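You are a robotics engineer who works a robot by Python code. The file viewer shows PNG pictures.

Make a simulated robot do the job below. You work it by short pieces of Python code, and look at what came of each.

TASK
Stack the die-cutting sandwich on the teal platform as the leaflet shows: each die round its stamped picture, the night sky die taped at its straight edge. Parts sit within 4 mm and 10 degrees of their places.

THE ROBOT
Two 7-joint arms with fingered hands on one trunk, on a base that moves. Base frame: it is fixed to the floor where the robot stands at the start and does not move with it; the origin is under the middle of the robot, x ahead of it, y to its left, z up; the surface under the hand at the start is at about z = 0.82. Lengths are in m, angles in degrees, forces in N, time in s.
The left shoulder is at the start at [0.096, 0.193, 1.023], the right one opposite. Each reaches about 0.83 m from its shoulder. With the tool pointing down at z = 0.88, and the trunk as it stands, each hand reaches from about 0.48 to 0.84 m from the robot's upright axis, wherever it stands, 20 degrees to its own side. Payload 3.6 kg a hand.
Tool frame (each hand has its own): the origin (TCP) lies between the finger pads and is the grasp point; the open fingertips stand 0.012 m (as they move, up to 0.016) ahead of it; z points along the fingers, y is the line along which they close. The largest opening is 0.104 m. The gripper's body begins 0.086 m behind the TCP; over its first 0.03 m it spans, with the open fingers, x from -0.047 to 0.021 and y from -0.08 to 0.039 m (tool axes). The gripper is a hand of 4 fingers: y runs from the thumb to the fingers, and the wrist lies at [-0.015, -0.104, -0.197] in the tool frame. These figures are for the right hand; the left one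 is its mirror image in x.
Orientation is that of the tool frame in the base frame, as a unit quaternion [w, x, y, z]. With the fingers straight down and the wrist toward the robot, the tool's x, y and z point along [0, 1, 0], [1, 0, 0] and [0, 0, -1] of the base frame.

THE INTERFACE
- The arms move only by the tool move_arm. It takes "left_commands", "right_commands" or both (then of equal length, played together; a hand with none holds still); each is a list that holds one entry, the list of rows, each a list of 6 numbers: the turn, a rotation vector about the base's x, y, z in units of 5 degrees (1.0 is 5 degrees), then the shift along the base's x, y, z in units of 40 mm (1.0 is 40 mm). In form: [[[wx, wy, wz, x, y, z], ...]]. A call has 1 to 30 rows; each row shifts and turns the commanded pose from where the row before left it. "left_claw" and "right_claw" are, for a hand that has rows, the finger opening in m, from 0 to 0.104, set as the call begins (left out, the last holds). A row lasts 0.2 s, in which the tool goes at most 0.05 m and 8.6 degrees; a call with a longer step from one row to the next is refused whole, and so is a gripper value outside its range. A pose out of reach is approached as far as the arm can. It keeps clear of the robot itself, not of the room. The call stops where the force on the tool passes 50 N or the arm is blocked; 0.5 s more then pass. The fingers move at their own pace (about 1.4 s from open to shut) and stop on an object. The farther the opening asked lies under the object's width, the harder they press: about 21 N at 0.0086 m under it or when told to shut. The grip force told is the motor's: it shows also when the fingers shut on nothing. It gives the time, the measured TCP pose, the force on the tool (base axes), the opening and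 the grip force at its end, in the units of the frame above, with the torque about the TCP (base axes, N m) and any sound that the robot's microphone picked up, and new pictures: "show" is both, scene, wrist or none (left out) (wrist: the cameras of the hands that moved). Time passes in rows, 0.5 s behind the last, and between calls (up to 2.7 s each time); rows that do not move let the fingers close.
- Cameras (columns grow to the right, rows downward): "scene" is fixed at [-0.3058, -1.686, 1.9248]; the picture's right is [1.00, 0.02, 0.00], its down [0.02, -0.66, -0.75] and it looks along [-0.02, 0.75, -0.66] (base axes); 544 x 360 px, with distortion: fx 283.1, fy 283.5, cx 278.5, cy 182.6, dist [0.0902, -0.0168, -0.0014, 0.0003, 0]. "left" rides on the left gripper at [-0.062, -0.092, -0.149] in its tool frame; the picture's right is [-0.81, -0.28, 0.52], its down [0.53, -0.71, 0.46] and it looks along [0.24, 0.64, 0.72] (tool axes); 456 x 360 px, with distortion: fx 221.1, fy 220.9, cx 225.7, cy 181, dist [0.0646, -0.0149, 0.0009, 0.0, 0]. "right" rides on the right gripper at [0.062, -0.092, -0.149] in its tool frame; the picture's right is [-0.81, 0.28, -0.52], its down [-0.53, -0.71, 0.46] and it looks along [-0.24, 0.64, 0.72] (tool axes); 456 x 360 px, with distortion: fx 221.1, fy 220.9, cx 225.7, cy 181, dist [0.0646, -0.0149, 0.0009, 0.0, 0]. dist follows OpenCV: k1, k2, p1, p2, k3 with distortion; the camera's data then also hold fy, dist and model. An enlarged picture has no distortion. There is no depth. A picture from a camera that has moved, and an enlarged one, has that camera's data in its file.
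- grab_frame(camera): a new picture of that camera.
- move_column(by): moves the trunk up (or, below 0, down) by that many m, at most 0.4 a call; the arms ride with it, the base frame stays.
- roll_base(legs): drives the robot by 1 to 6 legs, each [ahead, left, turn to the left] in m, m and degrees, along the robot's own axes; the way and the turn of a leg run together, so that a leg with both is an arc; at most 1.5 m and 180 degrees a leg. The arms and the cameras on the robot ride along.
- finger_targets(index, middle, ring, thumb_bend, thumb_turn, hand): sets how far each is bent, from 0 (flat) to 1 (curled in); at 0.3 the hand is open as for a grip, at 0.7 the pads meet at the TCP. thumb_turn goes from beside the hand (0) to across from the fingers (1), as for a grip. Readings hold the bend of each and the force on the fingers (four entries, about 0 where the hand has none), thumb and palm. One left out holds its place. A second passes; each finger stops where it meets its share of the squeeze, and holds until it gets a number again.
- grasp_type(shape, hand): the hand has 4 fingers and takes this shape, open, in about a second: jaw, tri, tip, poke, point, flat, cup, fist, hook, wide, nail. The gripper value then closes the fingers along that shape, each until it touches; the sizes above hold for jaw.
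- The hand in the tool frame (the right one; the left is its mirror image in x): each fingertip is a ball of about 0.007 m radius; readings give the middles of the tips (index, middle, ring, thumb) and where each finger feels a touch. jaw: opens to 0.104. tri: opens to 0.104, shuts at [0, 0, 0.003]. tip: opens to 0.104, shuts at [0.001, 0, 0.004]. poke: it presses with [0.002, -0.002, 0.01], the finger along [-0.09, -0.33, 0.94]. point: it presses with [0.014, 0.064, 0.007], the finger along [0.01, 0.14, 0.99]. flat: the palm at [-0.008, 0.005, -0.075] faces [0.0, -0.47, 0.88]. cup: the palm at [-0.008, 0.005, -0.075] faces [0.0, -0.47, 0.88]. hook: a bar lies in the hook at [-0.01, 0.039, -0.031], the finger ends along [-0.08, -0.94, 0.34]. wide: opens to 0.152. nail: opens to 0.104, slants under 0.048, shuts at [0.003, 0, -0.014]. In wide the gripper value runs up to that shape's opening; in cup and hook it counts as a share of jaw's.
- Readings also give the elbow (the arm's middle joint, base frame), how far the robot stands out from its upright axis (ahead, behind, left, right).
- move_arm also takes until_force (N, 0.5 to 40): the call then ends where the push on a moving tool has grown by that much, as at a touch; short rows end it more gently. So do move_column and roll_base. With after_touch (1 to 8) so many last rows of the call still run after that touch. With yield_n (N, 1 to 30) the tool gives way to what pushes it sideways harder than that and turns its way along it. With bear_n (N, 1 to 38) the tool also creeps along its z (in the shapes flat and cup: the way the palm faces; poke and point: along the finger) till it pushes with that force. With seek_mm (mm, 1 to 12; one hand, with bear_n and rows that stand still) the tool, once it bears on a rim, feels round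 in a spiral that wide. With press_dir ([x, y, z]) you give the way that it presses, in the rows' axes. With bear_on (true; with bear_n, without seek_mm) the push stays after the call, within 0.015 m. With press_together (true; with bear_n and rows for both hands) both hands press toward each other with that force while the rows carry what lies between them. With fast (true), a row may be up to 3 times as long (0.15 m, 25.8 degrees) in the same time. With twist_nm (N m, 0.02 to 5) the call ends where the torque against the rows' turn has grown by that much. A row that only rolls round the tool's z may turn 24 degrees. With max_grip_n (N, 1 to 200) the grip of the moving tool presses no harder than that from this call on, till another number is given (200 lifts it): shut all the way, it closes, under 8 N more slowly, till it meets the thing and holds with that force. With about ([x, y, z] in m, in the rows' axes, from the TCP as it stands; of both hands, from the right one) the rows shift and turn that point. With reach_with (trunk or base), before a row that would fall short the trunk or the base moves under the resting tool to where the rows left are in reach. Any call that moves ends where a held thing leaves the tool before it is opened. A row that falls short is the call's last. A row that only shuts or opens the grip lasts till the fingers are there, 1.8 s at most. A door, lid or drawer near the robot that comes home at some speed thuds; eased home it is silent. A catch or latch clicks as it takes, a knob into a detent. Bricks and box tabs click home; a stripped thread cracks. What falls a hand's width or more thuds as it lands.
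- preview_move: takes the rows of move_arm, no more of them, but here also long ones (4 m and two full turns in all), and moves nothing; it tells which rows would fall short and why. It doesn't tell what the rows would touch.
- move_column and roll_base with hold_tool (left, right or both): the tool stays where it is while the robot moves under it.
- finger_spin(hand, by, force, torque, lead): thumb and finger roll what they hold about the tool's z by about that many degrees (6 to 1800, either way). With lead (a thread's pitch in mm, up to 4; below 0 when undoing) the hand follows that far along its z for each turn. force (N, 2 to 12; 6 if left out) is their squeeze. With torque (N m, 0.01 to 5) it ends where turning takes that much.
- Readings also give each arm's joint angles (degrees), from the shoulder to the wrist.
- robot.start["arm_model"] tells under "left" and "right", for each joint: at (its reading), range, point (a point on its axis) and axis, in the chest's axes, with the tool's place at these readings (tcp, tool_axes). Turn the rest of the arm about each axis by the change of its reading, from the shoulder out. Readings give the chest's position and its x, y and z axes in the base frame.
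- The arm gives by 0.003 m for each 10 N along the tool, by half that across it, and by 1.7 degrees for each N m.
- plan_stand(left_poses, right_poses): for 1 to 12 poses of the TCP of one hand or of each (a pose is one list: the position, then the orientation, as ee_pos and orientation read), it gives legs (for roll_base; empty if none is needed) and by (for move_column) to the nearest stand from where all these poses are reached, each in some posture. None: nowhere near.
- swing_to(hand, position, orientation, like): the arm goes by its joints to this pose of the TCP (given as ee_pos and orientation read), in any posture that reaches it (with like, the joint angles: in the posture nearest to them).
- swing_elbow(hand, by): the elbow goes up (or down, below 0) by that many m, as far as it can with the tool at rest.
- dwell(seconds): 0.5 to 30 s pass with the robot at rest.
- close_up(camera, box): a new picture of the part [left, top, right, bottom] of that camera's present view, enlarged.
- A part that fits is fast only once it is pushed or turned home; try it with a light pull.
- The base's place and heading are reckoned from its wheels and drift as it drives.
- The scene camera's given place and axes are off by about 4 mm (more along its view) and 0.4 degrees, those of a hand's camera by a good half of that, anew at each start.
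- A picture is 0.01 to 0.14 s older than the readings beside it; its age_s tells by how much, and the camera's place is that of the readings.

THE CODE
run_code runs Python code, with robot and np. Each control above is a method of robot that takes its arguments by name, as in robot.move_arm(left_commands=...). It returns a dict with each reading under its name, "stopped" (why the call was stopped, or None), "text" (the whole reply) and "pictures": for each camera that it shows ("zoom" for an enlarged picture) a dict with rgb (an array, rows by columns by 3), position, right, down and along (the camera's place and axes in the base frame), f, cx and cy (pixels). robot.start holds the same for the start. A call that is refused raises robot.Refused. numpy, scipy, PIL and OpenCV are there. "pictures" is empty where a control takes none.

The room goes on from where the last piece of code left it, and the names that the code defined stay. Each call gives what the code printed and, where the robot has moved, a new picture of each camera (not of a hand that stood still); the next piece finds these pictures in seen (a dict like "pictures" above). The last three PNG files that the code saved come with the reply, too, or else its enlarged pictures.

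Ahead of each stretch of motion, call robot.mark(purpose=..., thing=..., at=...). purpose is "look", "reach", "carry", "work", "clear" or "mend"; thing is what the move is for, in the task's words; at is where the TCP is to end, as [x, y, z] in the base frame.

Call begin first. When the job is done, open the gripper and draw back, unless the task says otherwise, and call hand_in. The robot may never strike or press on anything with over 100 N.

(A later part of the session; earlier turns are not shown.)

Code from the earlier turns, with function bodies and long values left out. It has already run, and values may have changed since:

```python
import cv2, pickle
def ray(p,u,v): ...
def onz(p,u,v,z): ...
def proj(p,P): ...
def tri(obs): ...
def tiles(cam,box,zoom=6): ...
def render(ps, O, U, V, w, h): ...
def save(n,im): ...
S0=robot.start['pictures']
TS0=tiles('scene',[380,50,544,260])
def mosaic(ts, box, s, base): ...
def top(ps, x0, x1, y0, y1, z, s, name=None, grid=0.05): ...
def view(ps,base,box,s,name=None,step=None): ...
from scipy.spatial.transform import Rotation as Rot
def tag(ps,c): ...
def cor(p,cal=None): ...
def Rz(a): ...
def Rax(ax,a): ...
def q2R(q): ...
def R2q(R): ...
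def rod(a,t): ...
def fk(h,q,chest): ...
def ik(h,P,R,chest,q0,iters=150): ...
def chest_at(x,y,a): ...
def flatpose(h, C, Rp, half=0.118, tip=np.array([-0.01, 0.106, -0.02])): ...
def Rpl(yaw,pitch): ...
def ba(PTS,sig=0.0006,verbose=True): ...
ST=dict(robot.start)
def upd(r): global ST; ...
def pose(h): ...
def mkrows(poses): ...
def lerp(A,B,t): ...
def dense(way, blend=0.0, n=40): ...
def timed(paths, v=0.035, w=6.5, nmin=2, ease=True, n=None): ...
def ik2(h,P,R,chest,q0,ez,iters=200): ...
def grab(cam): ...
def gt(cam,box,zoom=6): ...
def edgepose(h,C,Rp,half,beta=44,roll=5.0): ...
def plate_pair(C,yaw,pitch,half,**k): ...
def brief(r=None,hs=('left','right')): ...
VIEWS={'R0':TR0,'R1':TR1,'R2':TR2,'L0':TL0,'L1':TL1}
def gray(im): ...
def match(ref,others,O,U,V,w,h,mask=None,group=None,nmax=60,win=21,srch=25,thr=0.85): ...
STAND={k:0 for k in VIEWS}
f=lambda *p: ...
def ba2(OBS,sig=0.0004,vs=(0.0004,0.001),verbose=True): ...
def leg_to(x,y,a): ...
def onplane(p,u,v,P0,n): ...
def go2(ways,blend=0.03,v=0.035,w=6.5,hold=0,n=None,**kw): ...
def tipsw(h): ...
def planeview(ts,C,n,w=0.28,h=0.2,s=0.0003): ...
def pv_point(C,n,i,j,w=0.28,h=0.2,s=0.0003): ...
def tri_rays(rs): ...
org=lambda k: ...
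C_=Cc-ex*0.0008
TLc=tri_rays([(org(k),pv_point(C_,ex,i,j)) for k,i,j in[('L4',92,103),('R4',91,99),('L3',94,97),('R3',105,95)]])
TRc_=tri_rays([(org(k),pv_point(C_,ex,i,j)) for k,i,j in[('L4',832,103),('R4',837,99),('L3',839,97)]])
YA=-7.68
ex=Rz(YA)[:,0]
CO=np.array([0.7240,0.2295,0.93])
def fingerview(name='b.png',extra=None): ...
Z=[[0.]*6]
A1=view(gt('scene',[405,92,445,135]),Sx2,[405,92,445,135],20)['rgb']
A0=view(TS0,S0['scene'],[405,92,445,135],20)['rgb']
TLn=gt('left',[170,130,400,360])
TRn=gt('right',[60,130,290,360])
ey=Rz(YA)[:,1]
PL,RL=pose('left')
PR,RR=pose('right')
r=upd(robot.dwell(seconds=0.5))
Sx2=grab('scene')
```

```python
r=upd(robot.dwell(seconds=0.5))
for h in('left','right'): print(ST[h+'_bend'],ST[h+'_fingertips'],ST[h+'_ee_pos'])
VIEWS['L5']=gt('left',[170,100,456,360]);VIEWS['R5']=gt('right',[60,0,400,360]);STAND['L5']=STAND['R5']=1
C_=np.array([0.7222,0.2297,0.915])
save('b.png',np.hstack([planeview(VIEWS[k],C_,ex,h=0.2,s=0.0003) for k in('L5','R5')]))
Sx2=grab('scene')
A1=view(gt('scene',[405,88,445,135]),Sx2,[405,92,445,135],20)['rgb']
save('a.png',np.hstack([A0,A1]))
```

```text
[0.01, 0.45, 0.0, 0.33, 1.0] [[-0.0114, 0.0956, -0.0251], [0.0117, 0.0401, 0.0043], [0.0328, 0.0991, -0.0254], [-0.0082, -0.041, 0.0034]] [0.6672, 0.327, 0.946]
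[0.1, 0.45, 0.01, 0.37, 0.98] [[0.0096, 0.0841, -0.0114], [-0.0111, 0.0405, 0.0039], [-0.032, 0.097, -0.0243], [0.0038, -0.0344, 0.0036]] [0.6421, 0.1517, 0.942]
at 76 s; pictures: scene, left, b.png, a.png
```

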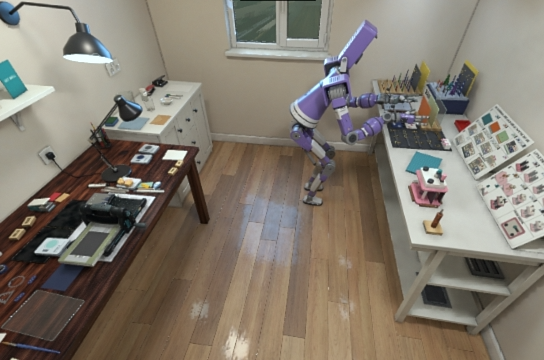

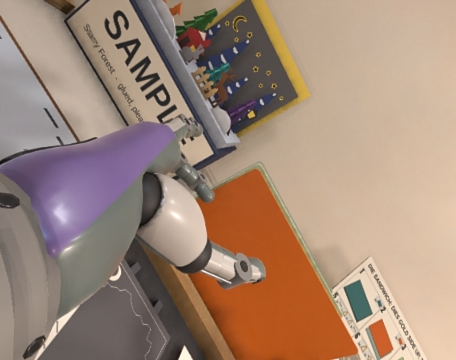

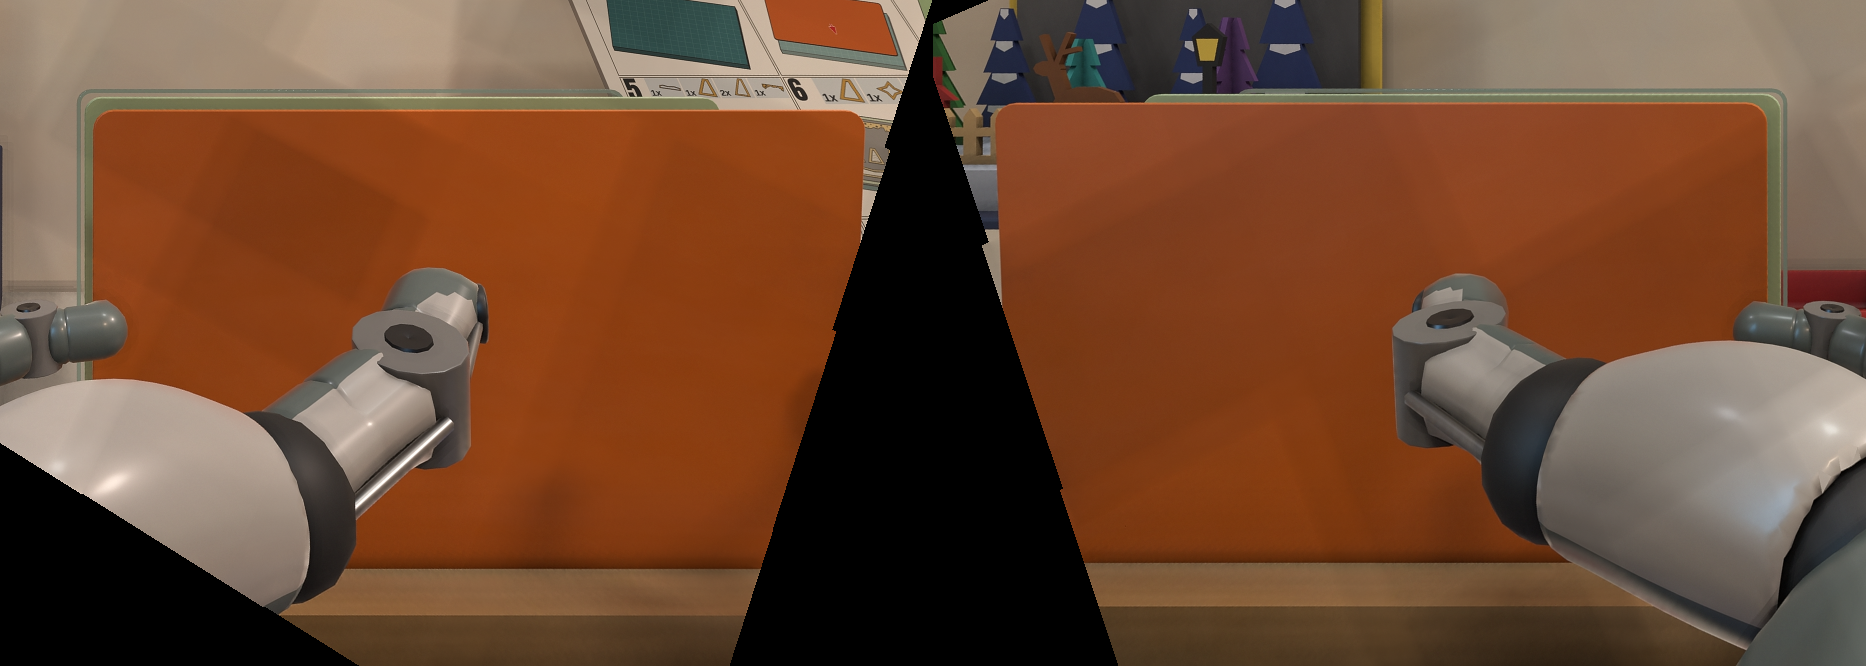

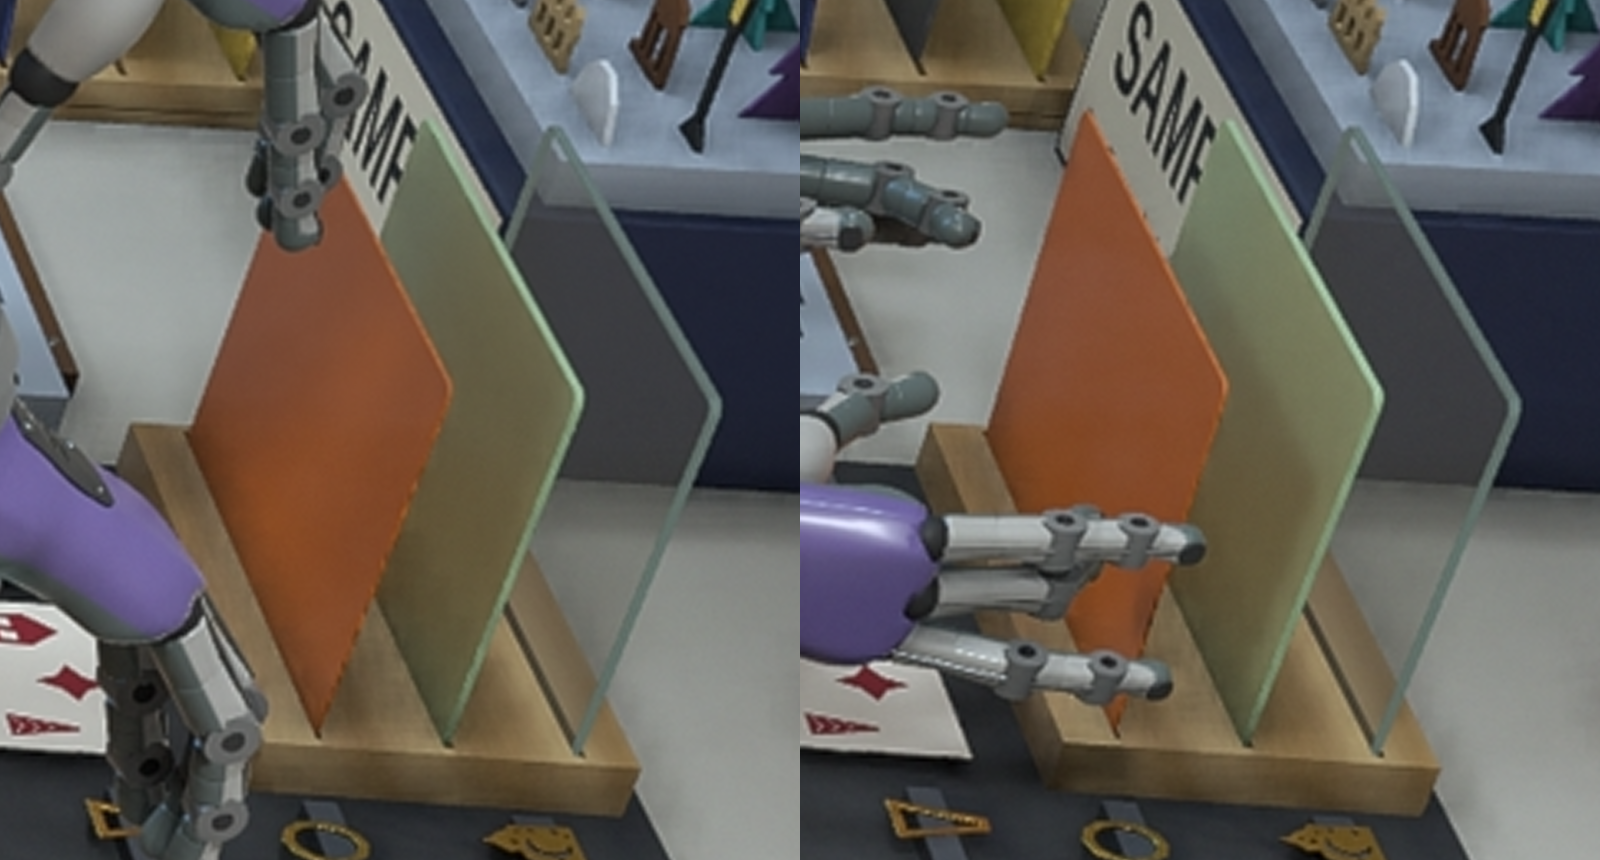

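```python
TLc=tri_rays([(org(k),pv_point(C_,ex,i,j)) for k,i,j in[('L5',93,111),('R5',63,103)]]);TRc_=tri_rays([(org(k),pv_point(C_,ex,i,j)) for k,i,j in[('L5',866,111),('R5',834,103)]])
print(TLc,TRc_,np.linalg.norm(TLc[0]-TRc_[0]),((TLc[0]+TRc_[0])/2-C_)@Rz(YA))
r=upd(robot.finger_targets(index=0.0,hand='right'))
r=upd(robot.dwell(seconds=0.5))
for h in('left','right'): print(ST[h+'_bend'],ST[h+'_fingertips'],ST[h+'_ee_pos'])
```

```text
(array([0.7291, 0.3425, 0.9835]), array([1.1, 1.1])) (array([0.699 , 0.121 , 0.9835]), array([1.1, 1.1])) 0.22354806547629522 [-0.0084  0.001   0.0685]
[0.01, 0.45, 0.0, 0.33, 1.0] [[-0.0114, 0.0956, -0.0251], [0.0117, 0.0401, 0.0043], [0.032, 0.0978, -0.0238], [-0.0087, -0.0524, 0.0026]] [0.6672, 0.3271, 0.946]
[0.06, 0.45, 0.01, 0.34, 1.0] [[0.0117, 0.0869, -0.0146], [-0.0111, 0.0405, 0.0039], [-0.032, 0.097, -0.0243], [0.004, -0.0393, 0.0039]] [0.642, 0.1517, 0.942]
at 78 s; pictures: scene, right, left
```

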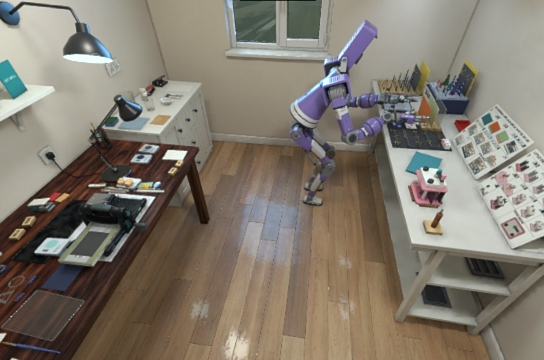

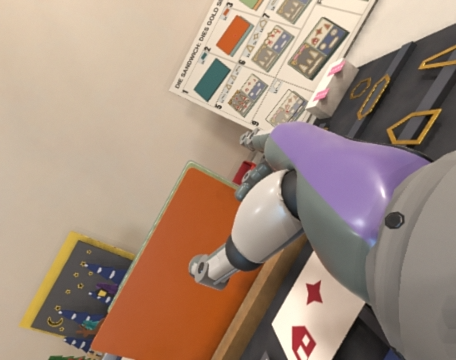

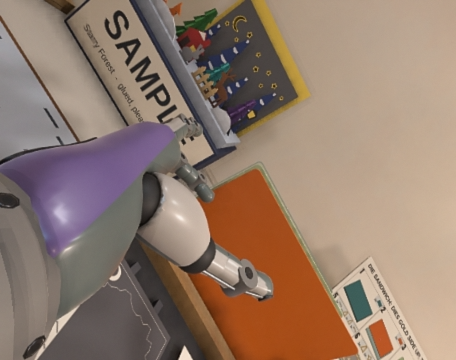

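```python
for k in range(2):
    r=upd(robot.dwell(seconds=2.0))
    for h in('left','right'): print(ST['clock'],ST[h+'_bend'],ST[h+'_fingertips'],ST[h+'_finger forces'],ST[h+'_opening'])
```

```text
80.0 [0.01, 0.45, 0.0, 0.33, 1.0] [[-0.0114, 0.0956, -0.0251], [0.0117, 0.0401, 0.0043], [0.032, 0.0978, -0.0238], [-0.0087, -0.0524, 0.0026]] [0.0, 0.1, 0.0, 0.0, 0.0, 0.0] 0.1355
80.0 [0.0, 0.45, 0.01, 0.33, 1.0] [[0.0116, 0.0956, -0.0253], [-0.0111, 0.0405, 0.0039], [-0.032, 0.097, -0.0243], [0.0034, -0.0512, 0.0028]] [0.1, 0.1, 0.0, 0.0, 0.0, 0.0] 0.1345
82.0 [0.01, 0.45, 0.0, 0.33, 1.0] [[-0.0114, 0.0956, -0.0251], [0.0117, 0.0401, 0.0043], [0.032, 0.0978, -0.0238], [-0.0087, -0.0524, 0.0026]] [0.1, 0.0, 0.0, 0.1, 0.0, 0.0] 0.1355
82.0 [0.0, 0.45, 0.01, 0.33, 1.0] [[0.0116, 0.0956, -0.0253], [-0.0111, 0.0405, 0.0039], [-0.032, 0.097, -0.0243], [0.0016, -0.0514, 0.0032]] [0.0, 0.0, 0.0, 0.0, 0.0, 0.0] 0.1356
at 82 s; pictures: scene, right
```

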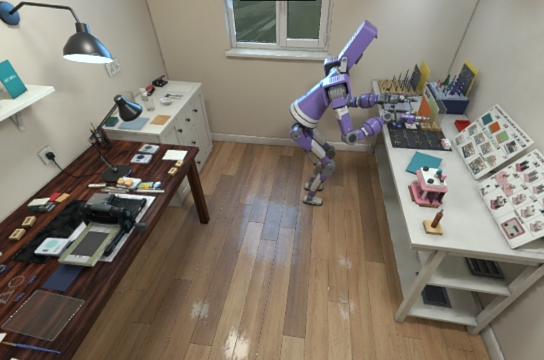

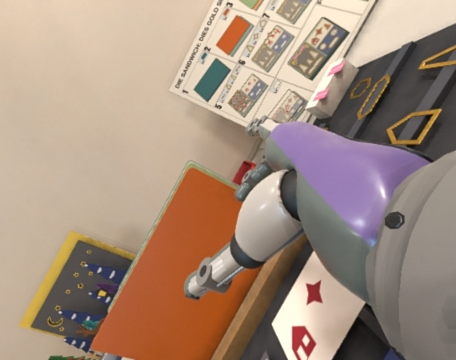

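```python
TI=np.array([0.0116,0.0956,-0.0252]);TRg=np.array([-0.032,0.0974,-0.024])
def edgepose(h,C,Rp,half,beta=63):
    s=1 if h=='left' else -1; m=np.array([-s,1,1.])
    a=(TI-TRg)*m;a/=np.linalg.norm(a)
    ft=np.array([0,np.sin(np.radians(beta)),np.cos(np.radians(beta))]);ft-=a*(a@ft);ft/=np.linalg.norm(ft)
    R=np.stack([Rp[:,0],np.cross(Rp[:,2],Rp[:,0]),Rp[:,2]],1)@np.stack([ft,np.cross(a,ft),a],1).T
    return C+s*half*Rp[:,1]-R@((TI+TRg)/2*m),R
CMD={h:pose(h) for h in('left','right')}
def go2(ways,blend=0.03,v=0.035,w=6.5,hold=0,n=None,quiet=False,**kw):
    hs=list(ways[0]); paths=[dense([CMD[h]]+[wy[h] for wy in ways],blend) for h in hs]
    ts=timed(paths,v,w,n=n); args={h+'_commands':[mkrows(t)+[[0.]*6]*hold] for h,t in zip(hs,ts)}
    r=upd(robot.move_arm(**args,**kw))
    for h in hs:
        CMD[h]=ways[-1][h]
        P,R=pose(h)
        if not quiet: print(h,'rows',len(ts[0])-1,'err mm',np.round((P-ways[-1][h][0])*1000,1),'deg',np.round(Rot.from_matrix(R@ways[-1][h][1].T).as_rotvec(degrees=True),2))
    if r['stopped']: print('STOPPED',r['stopped'])
    for k in r:
        if 'short' in k: print(k,r[k])
    return r
def prev2(ways):
    hs=list(ways[0]); r=robot.preview_move(**{h+'_commands':[mkrows([CMD[h]]+[w[h] for w in ways])] for h in hs}); print(r['text'].split('\nleft fingertips')[0].split('\nright fingertips')[0]); return r
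CO=C_+ex*(-0.0015)+ey*0.001; CO[2]=0.932; LEAN=-3.4
ways=[plate_pair(CO-ex*0.012,YA,LEAN,0.136),plate_pair(CO,YA,LEAN,0.130),plate_pair(CO,YA,LEAN,0.122)]
for h in('left','right'): r=upd(robot.finger_targets(thumb_bend=0.55,hand=h))
for h in('left','right'): print(ST[h+'_bend'],ST[h+'_fingertips'])
prev2(ways+[plate_pair(CO,YA,LEAN,0.116),plate_pair(CO+[0,0,0.04],YA,LEAN,0.116),plate_pair(CO-ex*0.06+[0,0,0.05],YA,30,0.116),plate_pair(CO-ex*0.11+[0,0,0.04],YA,60,0.116),plate_pair(CO-ex*0.14+[0,0,0.02],YA,90,0.116),plate_pair(CO-ex*0.14+[0,0,-0.1],YA,90,0.116)]);
```

```text
[0.01, 0.45, 0.0, 0.33, 1.0] [[-0.0114, 0.0956, -0.0251], [0.0117, 0.0401, 0.0043], [0.032, 0.0978, -0.0238], [-0.0048, -0.0478, 0.0039]]
[0.0, 0.45, 0.01, 0.33, 1.0] [[0.0116, 0.0956, -0.0253], [-0.0111, 0.0405, 0.0039], [-0.032, 0.097, -0.0243], [0.0041, -0.0474, 0.0035]]
every row is in reach
at 84 s; pictures: scene, right, left
```

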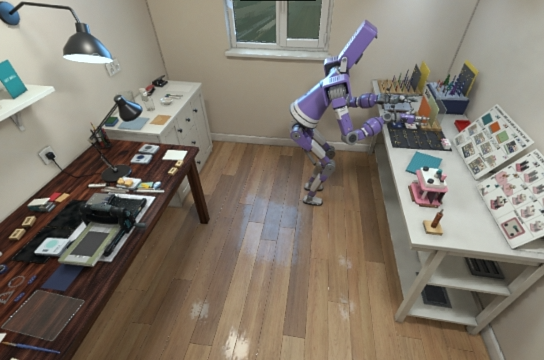

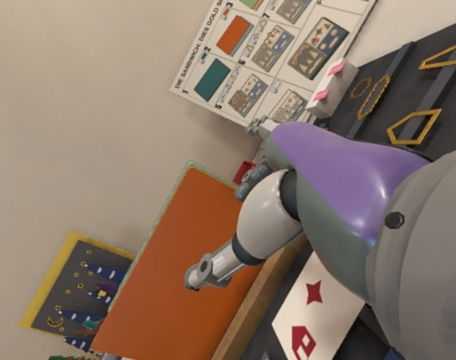

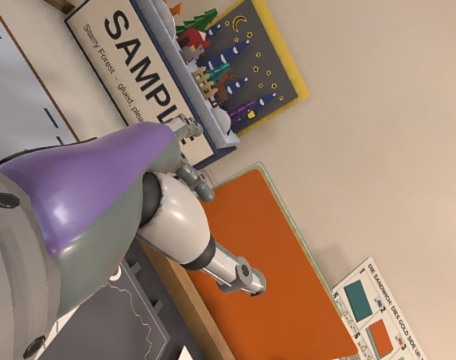

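```python
robot.mark(purpose='reach',thing='orange plate',at=ways[-1]['left'][0].tolist())
r=go2(ways,blend=0.008,v=0.015,hold=1)
brief()
for h in('left','right'): print((tipsw(h)-CO)@Rz(YA))
def fingerview(name='b.png',extra=None):
    ims=[]
    for h in('left','right'):
        base=grab(h);box=[150,95,240,185] if h=='left' else [215,95,305,185]
        q=view(cor(gt(h,[box[0]-5,box[1]-5,box[2]+5,box[3]+5])),cor(base),box,9); im=q['rgb'].copy()
        for t in tipsw(h):
            uv,d=proj(q,t); cv2.circle(im,tuple(np.int32(uv)),int(q['f']*0.007/d),(0,255,0),1)
        if extra is not None:
            for A,B in extra: cv2.line(im,tuple(np.int32(proj(q,A)[0])),tuple(np.int32(proj(q,B)[0])),(0,255,255),1)
        ims.append(im)
    save(name,np.hstack(ims))
dn=-Rpl(YA,LEAN)[:,2]*0.1
fingerview(extra=[(TLc[0],TLc[0]+dn),(TRc_[0],TRc_[0]+dn)])
view(gt('scene',[385,85,445,140]),Sx2,[385,88,445,138],18,'a.png');
```

```text
left rows 6 err mm [ 0.3  0.1 -0.9] deg [ 0.13 -0.25  0.15]
right rows 6 err mm [-1.4  0.4  2.3] deg [ 0.05  0.16 -0.23]
left pos [0.6544, 0.2967, 0.9402] F [0.9, 0.1, 0.0] open 0.1317 grip 0.1 ff [0.1, 0.0, 0.0, 0.0, 0.1, 0.0] 
   q [58.0, 35.9, -35.5, 99.2, 2.8, -12.4, 129.9] elbow [0.264, 0.6248, 0.8976]
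right pos [0.6377, 0.1856, 0.9434] F [-0.4, -1.1, -0.5] open 0.1317 grip 0.0 ff [0.1, 0.0, 0.0, 0.0, 0.0, 0.1] 
   q [60.6, 29.1, -40.7, 100.5, -11.7, -20.8, 140.3] elbow [0.192, -0.0627, 0.8829]
clock 86.0 base [-0.0, 0.2949, -7.0] chest [0.0631, 0.2846, 1.129]
[[-0.0012  0.1222  0.0212]
 [-0.0368  0.0709 -0.0028]
 [ 0.002   0.1224 -0.0222]
 [-0.1155  0.031   0.0122]]
[[-0.003  -0.1222  0.0239]
 [-0.0385 -0.0711  0.0007]
 [-0.001  -0.1222 -0.0197]
 [-0.1166 -0.0303  0.0145]]
at 86 s; pictures: scene, right, left, b.png, a.png
```

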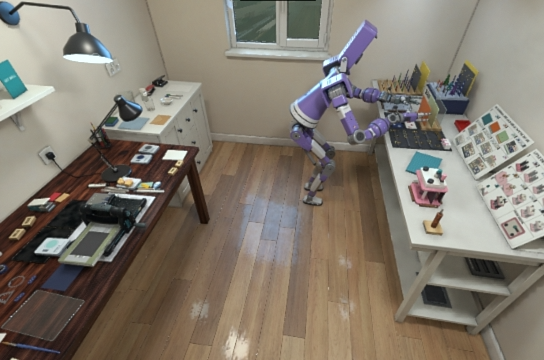

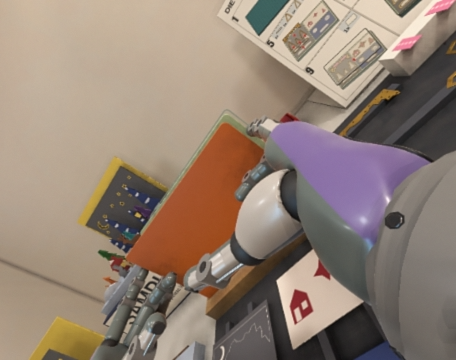

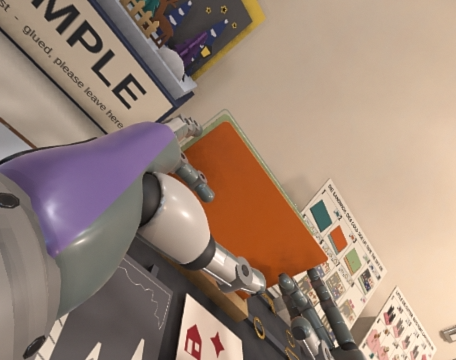

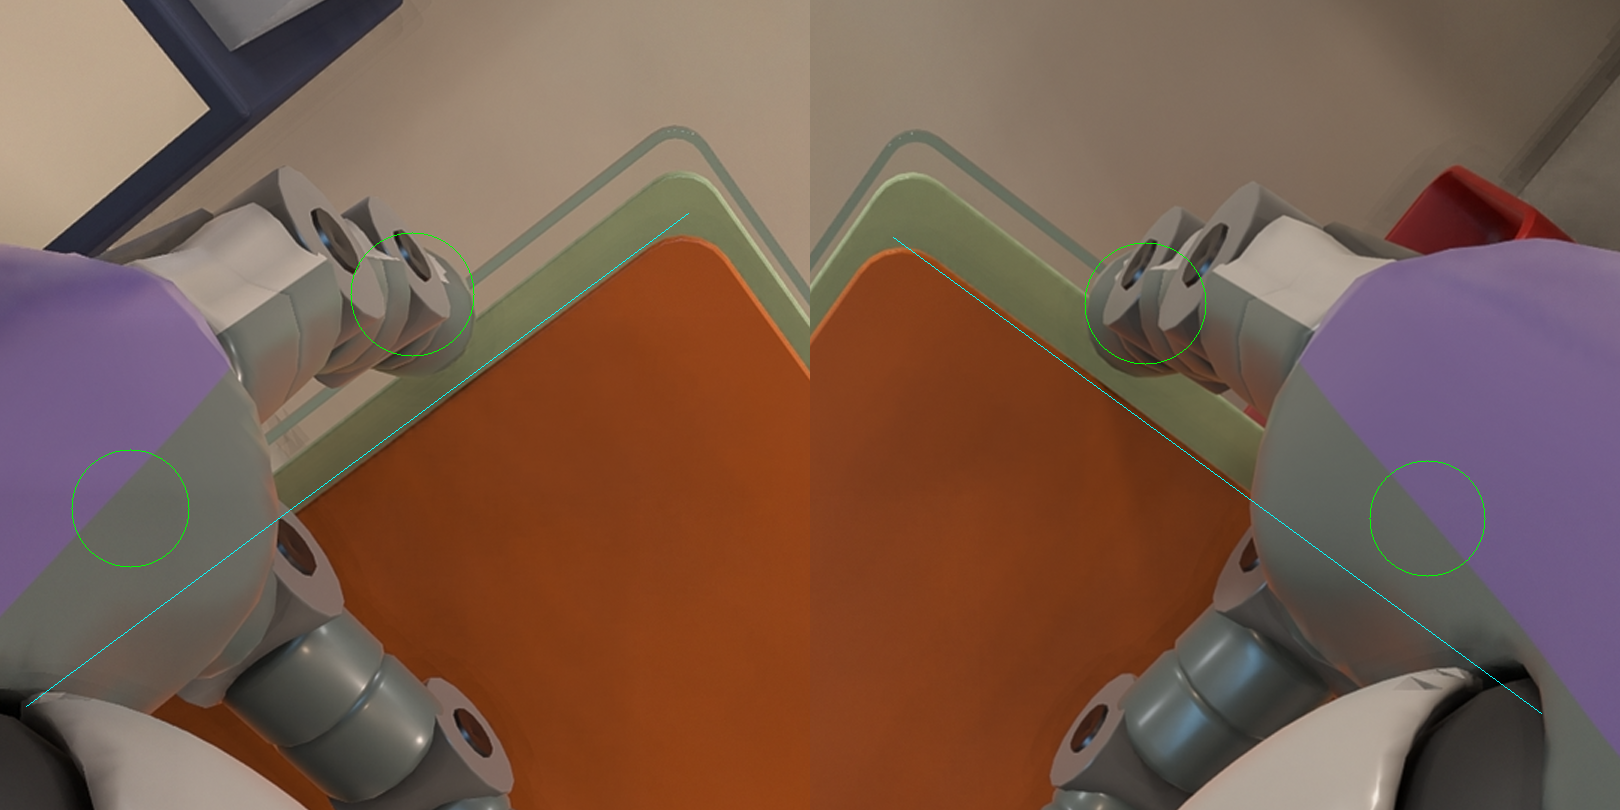

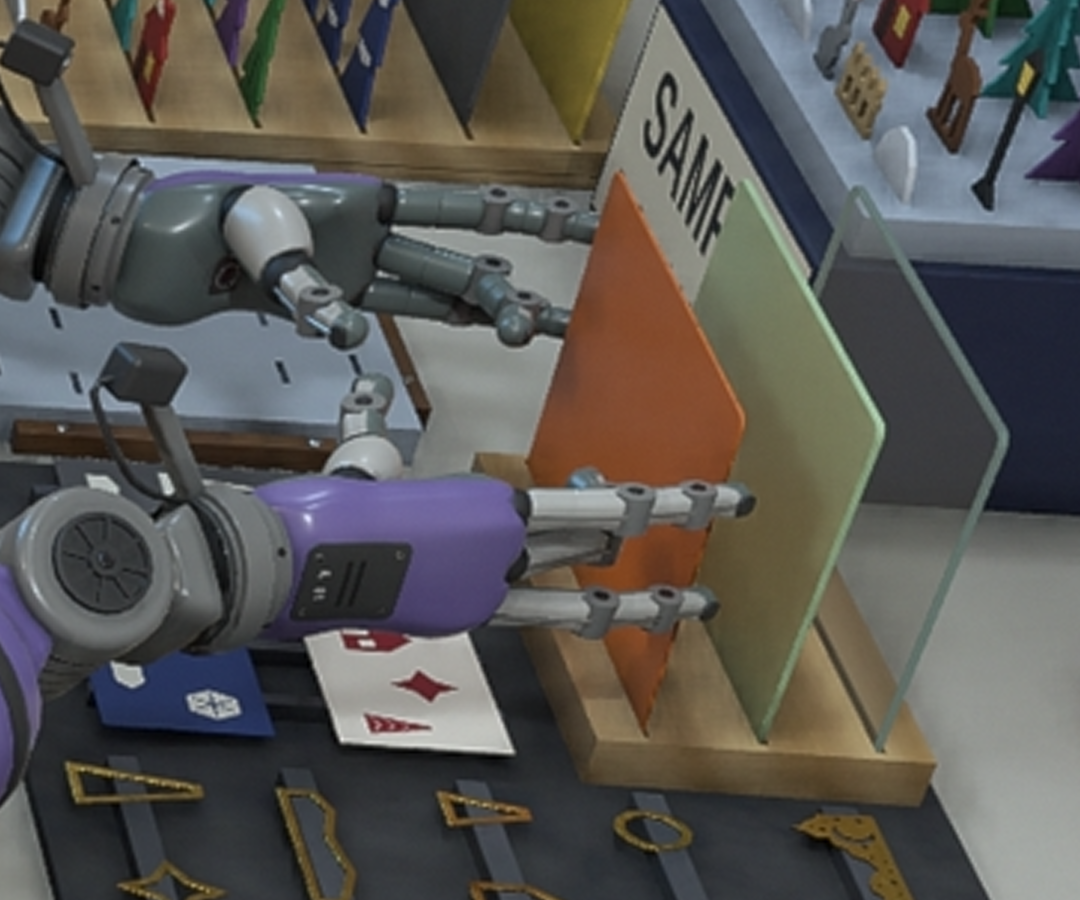

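```python
def hold_report(Cref=None,Rp=None):
    for h in('left','right'):
        P,R=pose(h); tp=np.array(ST[h+'_fingertips']); tc=ST.get(h+'_touch')
        print(h,'F',ST[h+'_contact_force'],'ff',ST[h+'_finger forces'],'bend',ST[h+'_bend'][:3],'tips',tp[[0,2]].tolist(),'touch',tc)
        if Cref is not None: print('    tips in plate frame',np.round(((tipsw(h)[[0,2]]-Cref)@Rp)*1000,1).tolist())
def upd(r):
    for k in('left_touch','right_touch'): ST.pop(k,None)
    ST.update({k:v for k,v in r.items() if k not in('pictures','text')}); return r
r=upd(robot.move_arm(left_commands=[Z*9],right_commands=[Z*9],bear_n=6,press_together=True,about=(CO-pose('right')[0]).tolist()))
print(r['stopped']);hold_report(CO,Rpl(YA,LEAN))
ims=[]
for h,box in(('left',[270,235,345,310]),('right',[110,235,185,310])):
    base=grab(h); ims.append(view(cor(gt(h,[box[0]-8,box[1]-8,box[2]+8,box[3]+8])),cor(base),box,10)['rgb'])
save('b.png',np.hstack(ims))
view(gt('scene',[385,85,445,140]),Sx2,[385,88,445,138],18,'a.png');
r=upd(robot.dwell(seconds=0.5));hold_report(CO,Rpl(YA,LEAN));print(ST['clock'])
```

```text
None
left F [1.9, 2.5, -0.7] ff [1.7, 0.0, 1.5, 0.1, 0.1, 0.1] bend [0.01, 0.45, 0.0] tips [[-0.0108, 0.0962, -0.0251], [0.0329, 0.0967, -0.0228]] touch [[-0.0109, 0.092, -0.0199], None, [0.0328, 0.0933, -0.0201], None]
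    tips in plate frame [[-0.7, 113.4, 20.9], [-1.2, 111.9, -22.9]]
right F [-1.2, -2.2, 0.9] ff [0.7, 0.0, 1.4, 0.0, 0.1, 0.0] bend [0.0, 0.45, 0.0] tips [[0.0123, 0.1029, -0.0338], [-0.0336, 0.1035, -0.0318]] touch [[0.0118, 0.0975, -0.0306], None, [-0.0334, 0.0982, -0.0293], None]
    tips in plate frame [[0.9, -124.2, 23.1], [-0.1, -123.0, -22.8]]
left F [1.0, 4.1, -0.2] ff [2.9, 0.0, 0.6, 0.0, 0.0, 0.1] bend [0.0, 0.45, 0.0] tips [[-0.0139, 0.0972, -0.0254], [0.0326, 0.0983, -0.0258]] touch [[-0.0131, 0.0923, -0.0235], None, [0.0325, 0.0924, -0.0228], None]
    tips in plate frame [[1.3, 114.3, 23.6], [-0.1, 115.4, -22.9]]
right F [-0.1, -5.0, 0.3] ff [2.9, 0.0, 2.4, 0.1, 0.0, 0.0] bend [0.0, 0.45, 0.0] tips [[0.0143, 0.1001, -0.0288], [-0.0337, 0.1002, -0.0285]] touch [[0.0135, 0.0938, -0.0257], None, [-0.033, 0.0965, -0.0254], None]
    tips in plate frame [[1.6, -119.8, 25.5], [-0.7, -119.9, -22.4]]
88.9
at 89 s; pictures: scene, right, left, b.png, a.png
```

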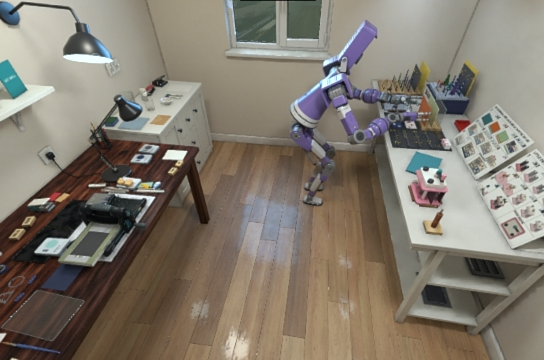

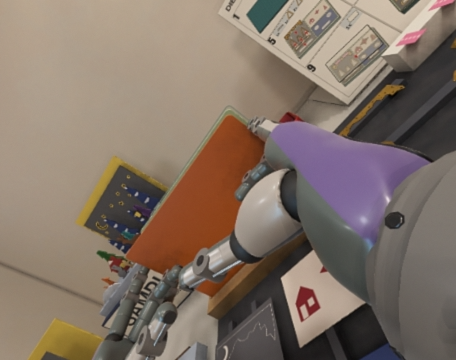

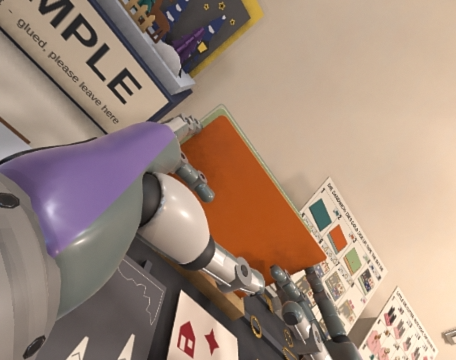

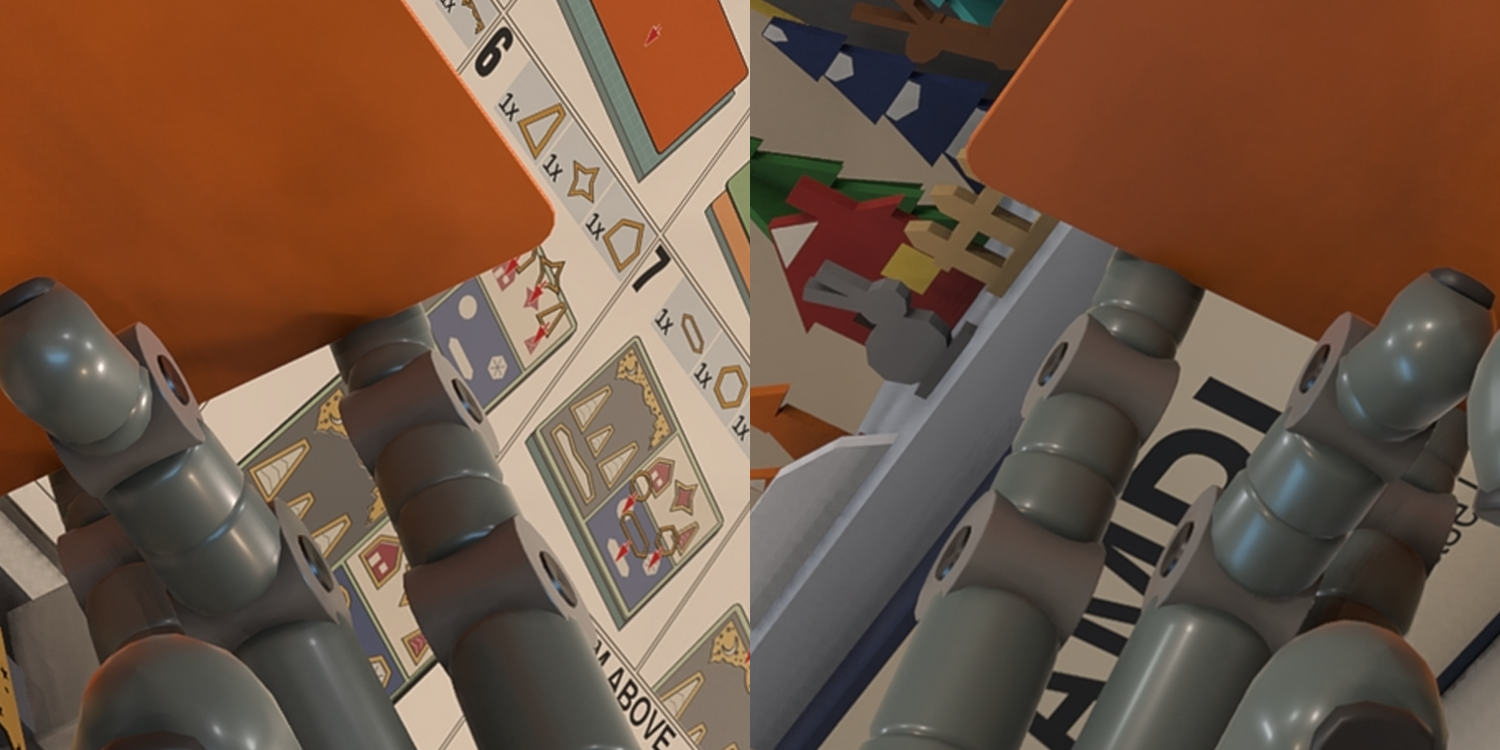

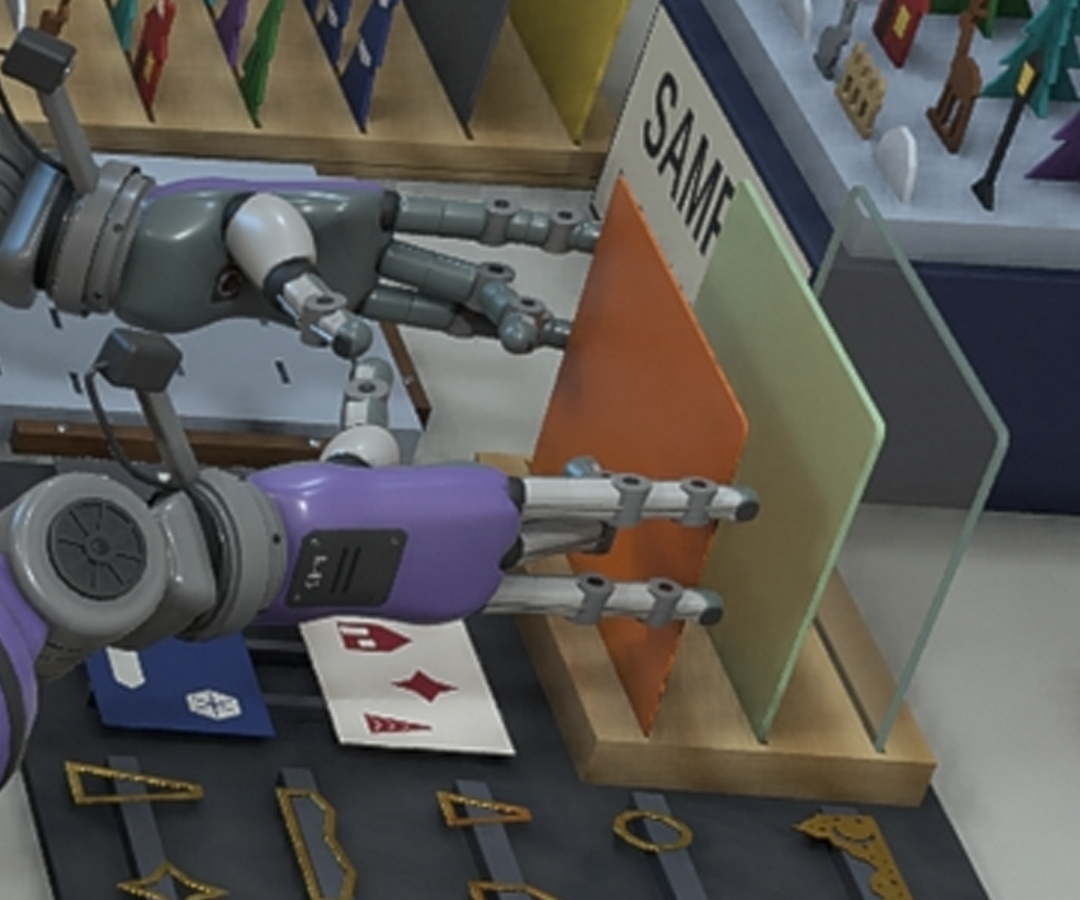

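```python
r=upd(robot.dwell(seconds=1.5));hold_report(CO,Rpl(YA,LEAN));print(ST['clock'],ST['left_ee_pos'],ST['right_ee_pos'])
```

```text
left F [0.4, 3.4, -0.8] ff [0.0, 0.0, 3.9, 0.1, 0.1, 0.0] bend [0.0, 0.45, 0.0] tips [[-0.0127, 0.0999, -0.0293], [0.0314, 0.0988, -0.0248]] touch [None, None, [0.0305, 0.0928, -0.024], None]
    tips in plate frame [[1.9, 119.4, 22.3], [1.0, 115.4, -21.9]]
right F [0.5, -8.3, 0.6] ff [4.1, 0.1, 3.5, 0.0, 0.1, 0.1] bend [0.0, 0.45, 0.0] tips [[0.0056, 0.0972, -0.0264], [-0.0327, 0.0985, -0.0231]] touch [[0.0058, 0.0934, -0.0234], None, [-0.0331, 0.0942, -0.0228], None]
    tips in plate frame [[-0.2, -119.1, 17.5], [0.5, -117.3, -20.9]]
90.9 [0.6538, 0.2875, 0.9399] [0.6404, 0.1912, 0.9425]
at 91 s; pictures: scene, right
```

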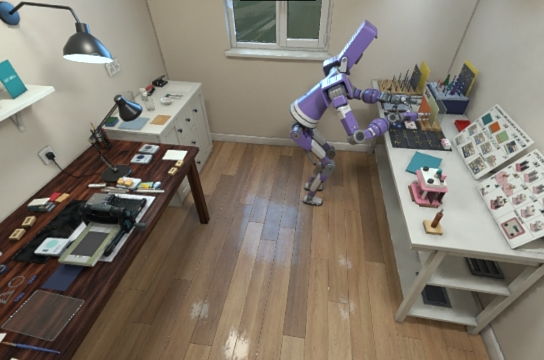

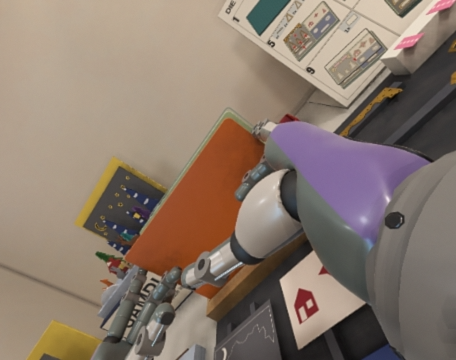

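```python
def line():
    s='%.1f '%ST['clock']
    for h in('left','right'):
        tp=np.array(ST[h+'_fingertips'])[[0,2]]*1000; ff=ST[h+'_finger forces']
        s+='| %s y%.1f F%s i(%.1f,%.1f,%.1f) %.1fN r(%.1f,%.1f,%.1f) %.1fN th%.1f '%(h[0],ST[h+'_ee_pos'][1]*1000,ST[h+'_contact_force'],*tp[0],ff[0],*tp[1],ff[2],ff[4])
    print(s)
for k in range(8):
    r=upd(robot.dwell(seconds=0.5));line()
```

```text
91.4 | l y287.5 F[0.5, 3.4, 0.5] i(-10.7,101.0,-30.6) 1.4N r(32.9,101.1,-26.9) 2.5N th0.0 | r y195.4 F[1.0, -4.2, -0.3] i(16.9,95.5,-24.9) 3.5N r(-32.5,98.0,-26.0) 0.6N th0.1 
91.9 | l y287.9 F[1.7, 4.9, -0.6] i(-11.3,100.6,-30.5) 0.1N r(33.7,98.1,-25.3) 5.2N th0.0 | r y195.5 F[0.8, -5.2, -0.9] i(6.0,100.0,-28.8) 0.0N r(-33.9,99.5,-26.1) 4.7N th0.0 
92.4 | l y288.9 F[2.1, 4.7, -1.0] i(-11.7,100.3,-29.5) 0.3N r(30.2,97.2,-23.8) 6.3N th0.1 | r y193.2 F[-0.1, -6.2, -0.3] i(11.8,99.5,-29.7) 0.0N r(-30.9,98.0,-23.9) 5.6N th0.1 
92.9 | l y287.4 F[1.6, 3.6, 1.3] i(-12.7,101.6,-29.7) 0.1N r(37.2,98.7,-26.3) 4.6N th0.1 | r y193.1 F[0.1, -3.7, 0.5] i(11.0,96.9,-26.5) 1.6N r(-34.7,98.9,-24.9) 2.4N th0.0 
93.4 | l y288.3 F[2.0, 3.7, -1.5] i(-13.6,100.4,-28.5) 0.3N r(28.6,98.7,-25.7) 5.0N th0.1 | r y193.7 F[1.2, -4.7, -0.2] i(13.3,97.8,-26.0) 4.3N r(-32.7,102.8,-28.9) 0.1N th0.1 
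94.0 | l y289.7 F[3.1, 5.9, 1.5] i(-12.3,99.6,-27.3) 1.1N r(36.6,98.3,-24.9) 5.0N th0.0 | r y193.2 F[-1.5, -5.3, -0.9] i(11.8,97.9,-24.2) 4.7N r(-33.1,101.1,-27.8) 0.0N th0.0 
94.5 | l y286.8 F[1.2, 2.4, 0.6] i(-13.9,98.3,-29.2) 0.0N r(28.9,96.5,-22.9) 3.0N th0.0 | r y196.2 F[-1.4, -1.7, 0.2] i(14.4,103.7,-33.3) 1.0N r(-31.8,104.6,-32.2) 1.5N th0.0 
95.1 | l y285.0 F[0.2, 1.3, 0.1] i(-12.4,96.9,-26.0) 1.0N r(35.5,98.9,-27.0) 0.3N th0.0 | r y194.6 F[0.1, -4.5, 0.4] i(10.0,101.7,-30.6) 4.2N r(-34.6,102.9,-33.0) 0.2N th0.0
at 95 s; pictures: scene, right, left
```

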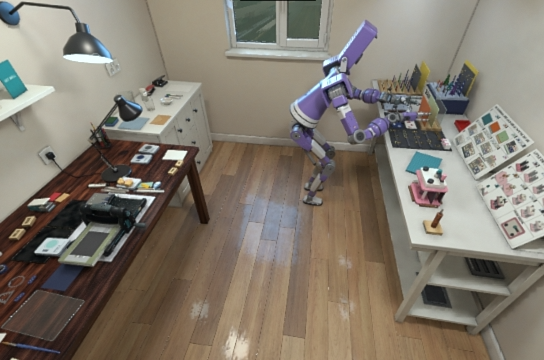

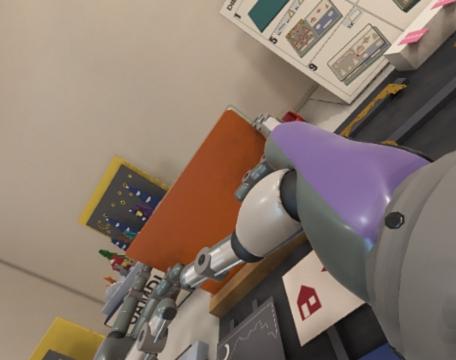

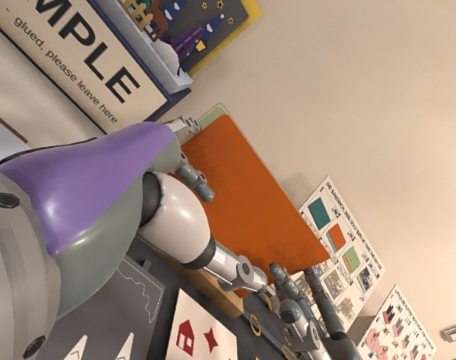

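```python
robot.mark(purpose='mend',thing='orange plate',at=plate_pair(CO-ex*0.022,YA,LEAN,0.136)['left'][0].tolist())
CMD={h:pose(h) for h in('left','right')}
r=go2([plate_pair(CO,YA,LEAN,0.136),plate_pair(CO-ex*0.022+[0,0,-0.003],YA,6,0.138)],blend=0.004,v=0.012)
for h in('left','right'): r=upd(robot.grasp_type(shape='flat',hand=h))
r=upd(robot.dwell(seconds=1.0))
brief()
for h in('left','right'): print(ST[h+'_bend'],ST[h+'_fingertips'])
VIEWS['L6']=gt('left',[170,80,456,360]);VIEWS['R6']=gt('right',[60,0,400,360]);STAND['L6']=STAND['R6']=1
save('b.png',np.hstack([planeview(VIEWS[k],C_,ex,h=0.2,s=0.0003) for k in('L6','R6')]))
A1=view(gt('scene',[405,88,445,135]),Sx2,[405,92,445,135],20)['rgb']
save('a.png',np.hstack([A0,A1]))
```

```text
left rows 6 err mm [-1.  -1.6  1.3] deg [-0.09  0.04 -0.  ]
right rows 6 err mm [0.5 2.5 0.6] deg [ 0.11 -0.06  0.47]
left pos [0.6361, 0.3137, 0.9515] F [0.3, 0.0, -0.8] open 0.0958 grip 0.0 ff [0.1, 0.0, 0.1, 0.0, 0.1, 0.1] 
   q [62.0, 45.9, -40.3, 108.0, 14.8, -22.9, 132.8] elbow [0.2649, 0.6678, 0.9298]
right pos [0.6182, 0.1746, 0.9506] F [-0.2, -0.3, -0.3] open 0.0961 grip 0.0 ff [0.1, 0.1, 0.0, 0.1, 0.0, 0.0] 
   q [65.6, 37.8, -46.0, 108.7, 3.2, -31.1, 140.3] elbow [0.1946, -0.1035, 0.9156]
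clock 99.6 base [-0.0, 0.2949, -7.0] chest [0.0632, 0.2846, 1.129]
[0.01, 0.0, 0.01, 0.7, 0.0] [[-0.0117, 0.0957, -0.0244], [0.0106, 0.1066, -0.0191], [0.0326, 0.0952, -0.0206], [-0.0404, 0.0574, -0.046]]
[0.0, 0.0, 0.0, 0.7, 0.0] [[0.0105, 0.0958, -0.0238], [-0.0102, 0.1065, -0.0207], [-0.0325, 0.0976, -0.0236], [0.0412, 0.0575, -0.0472]]
at 100 s; pictures: scene, right, left, b.png, a.png
```

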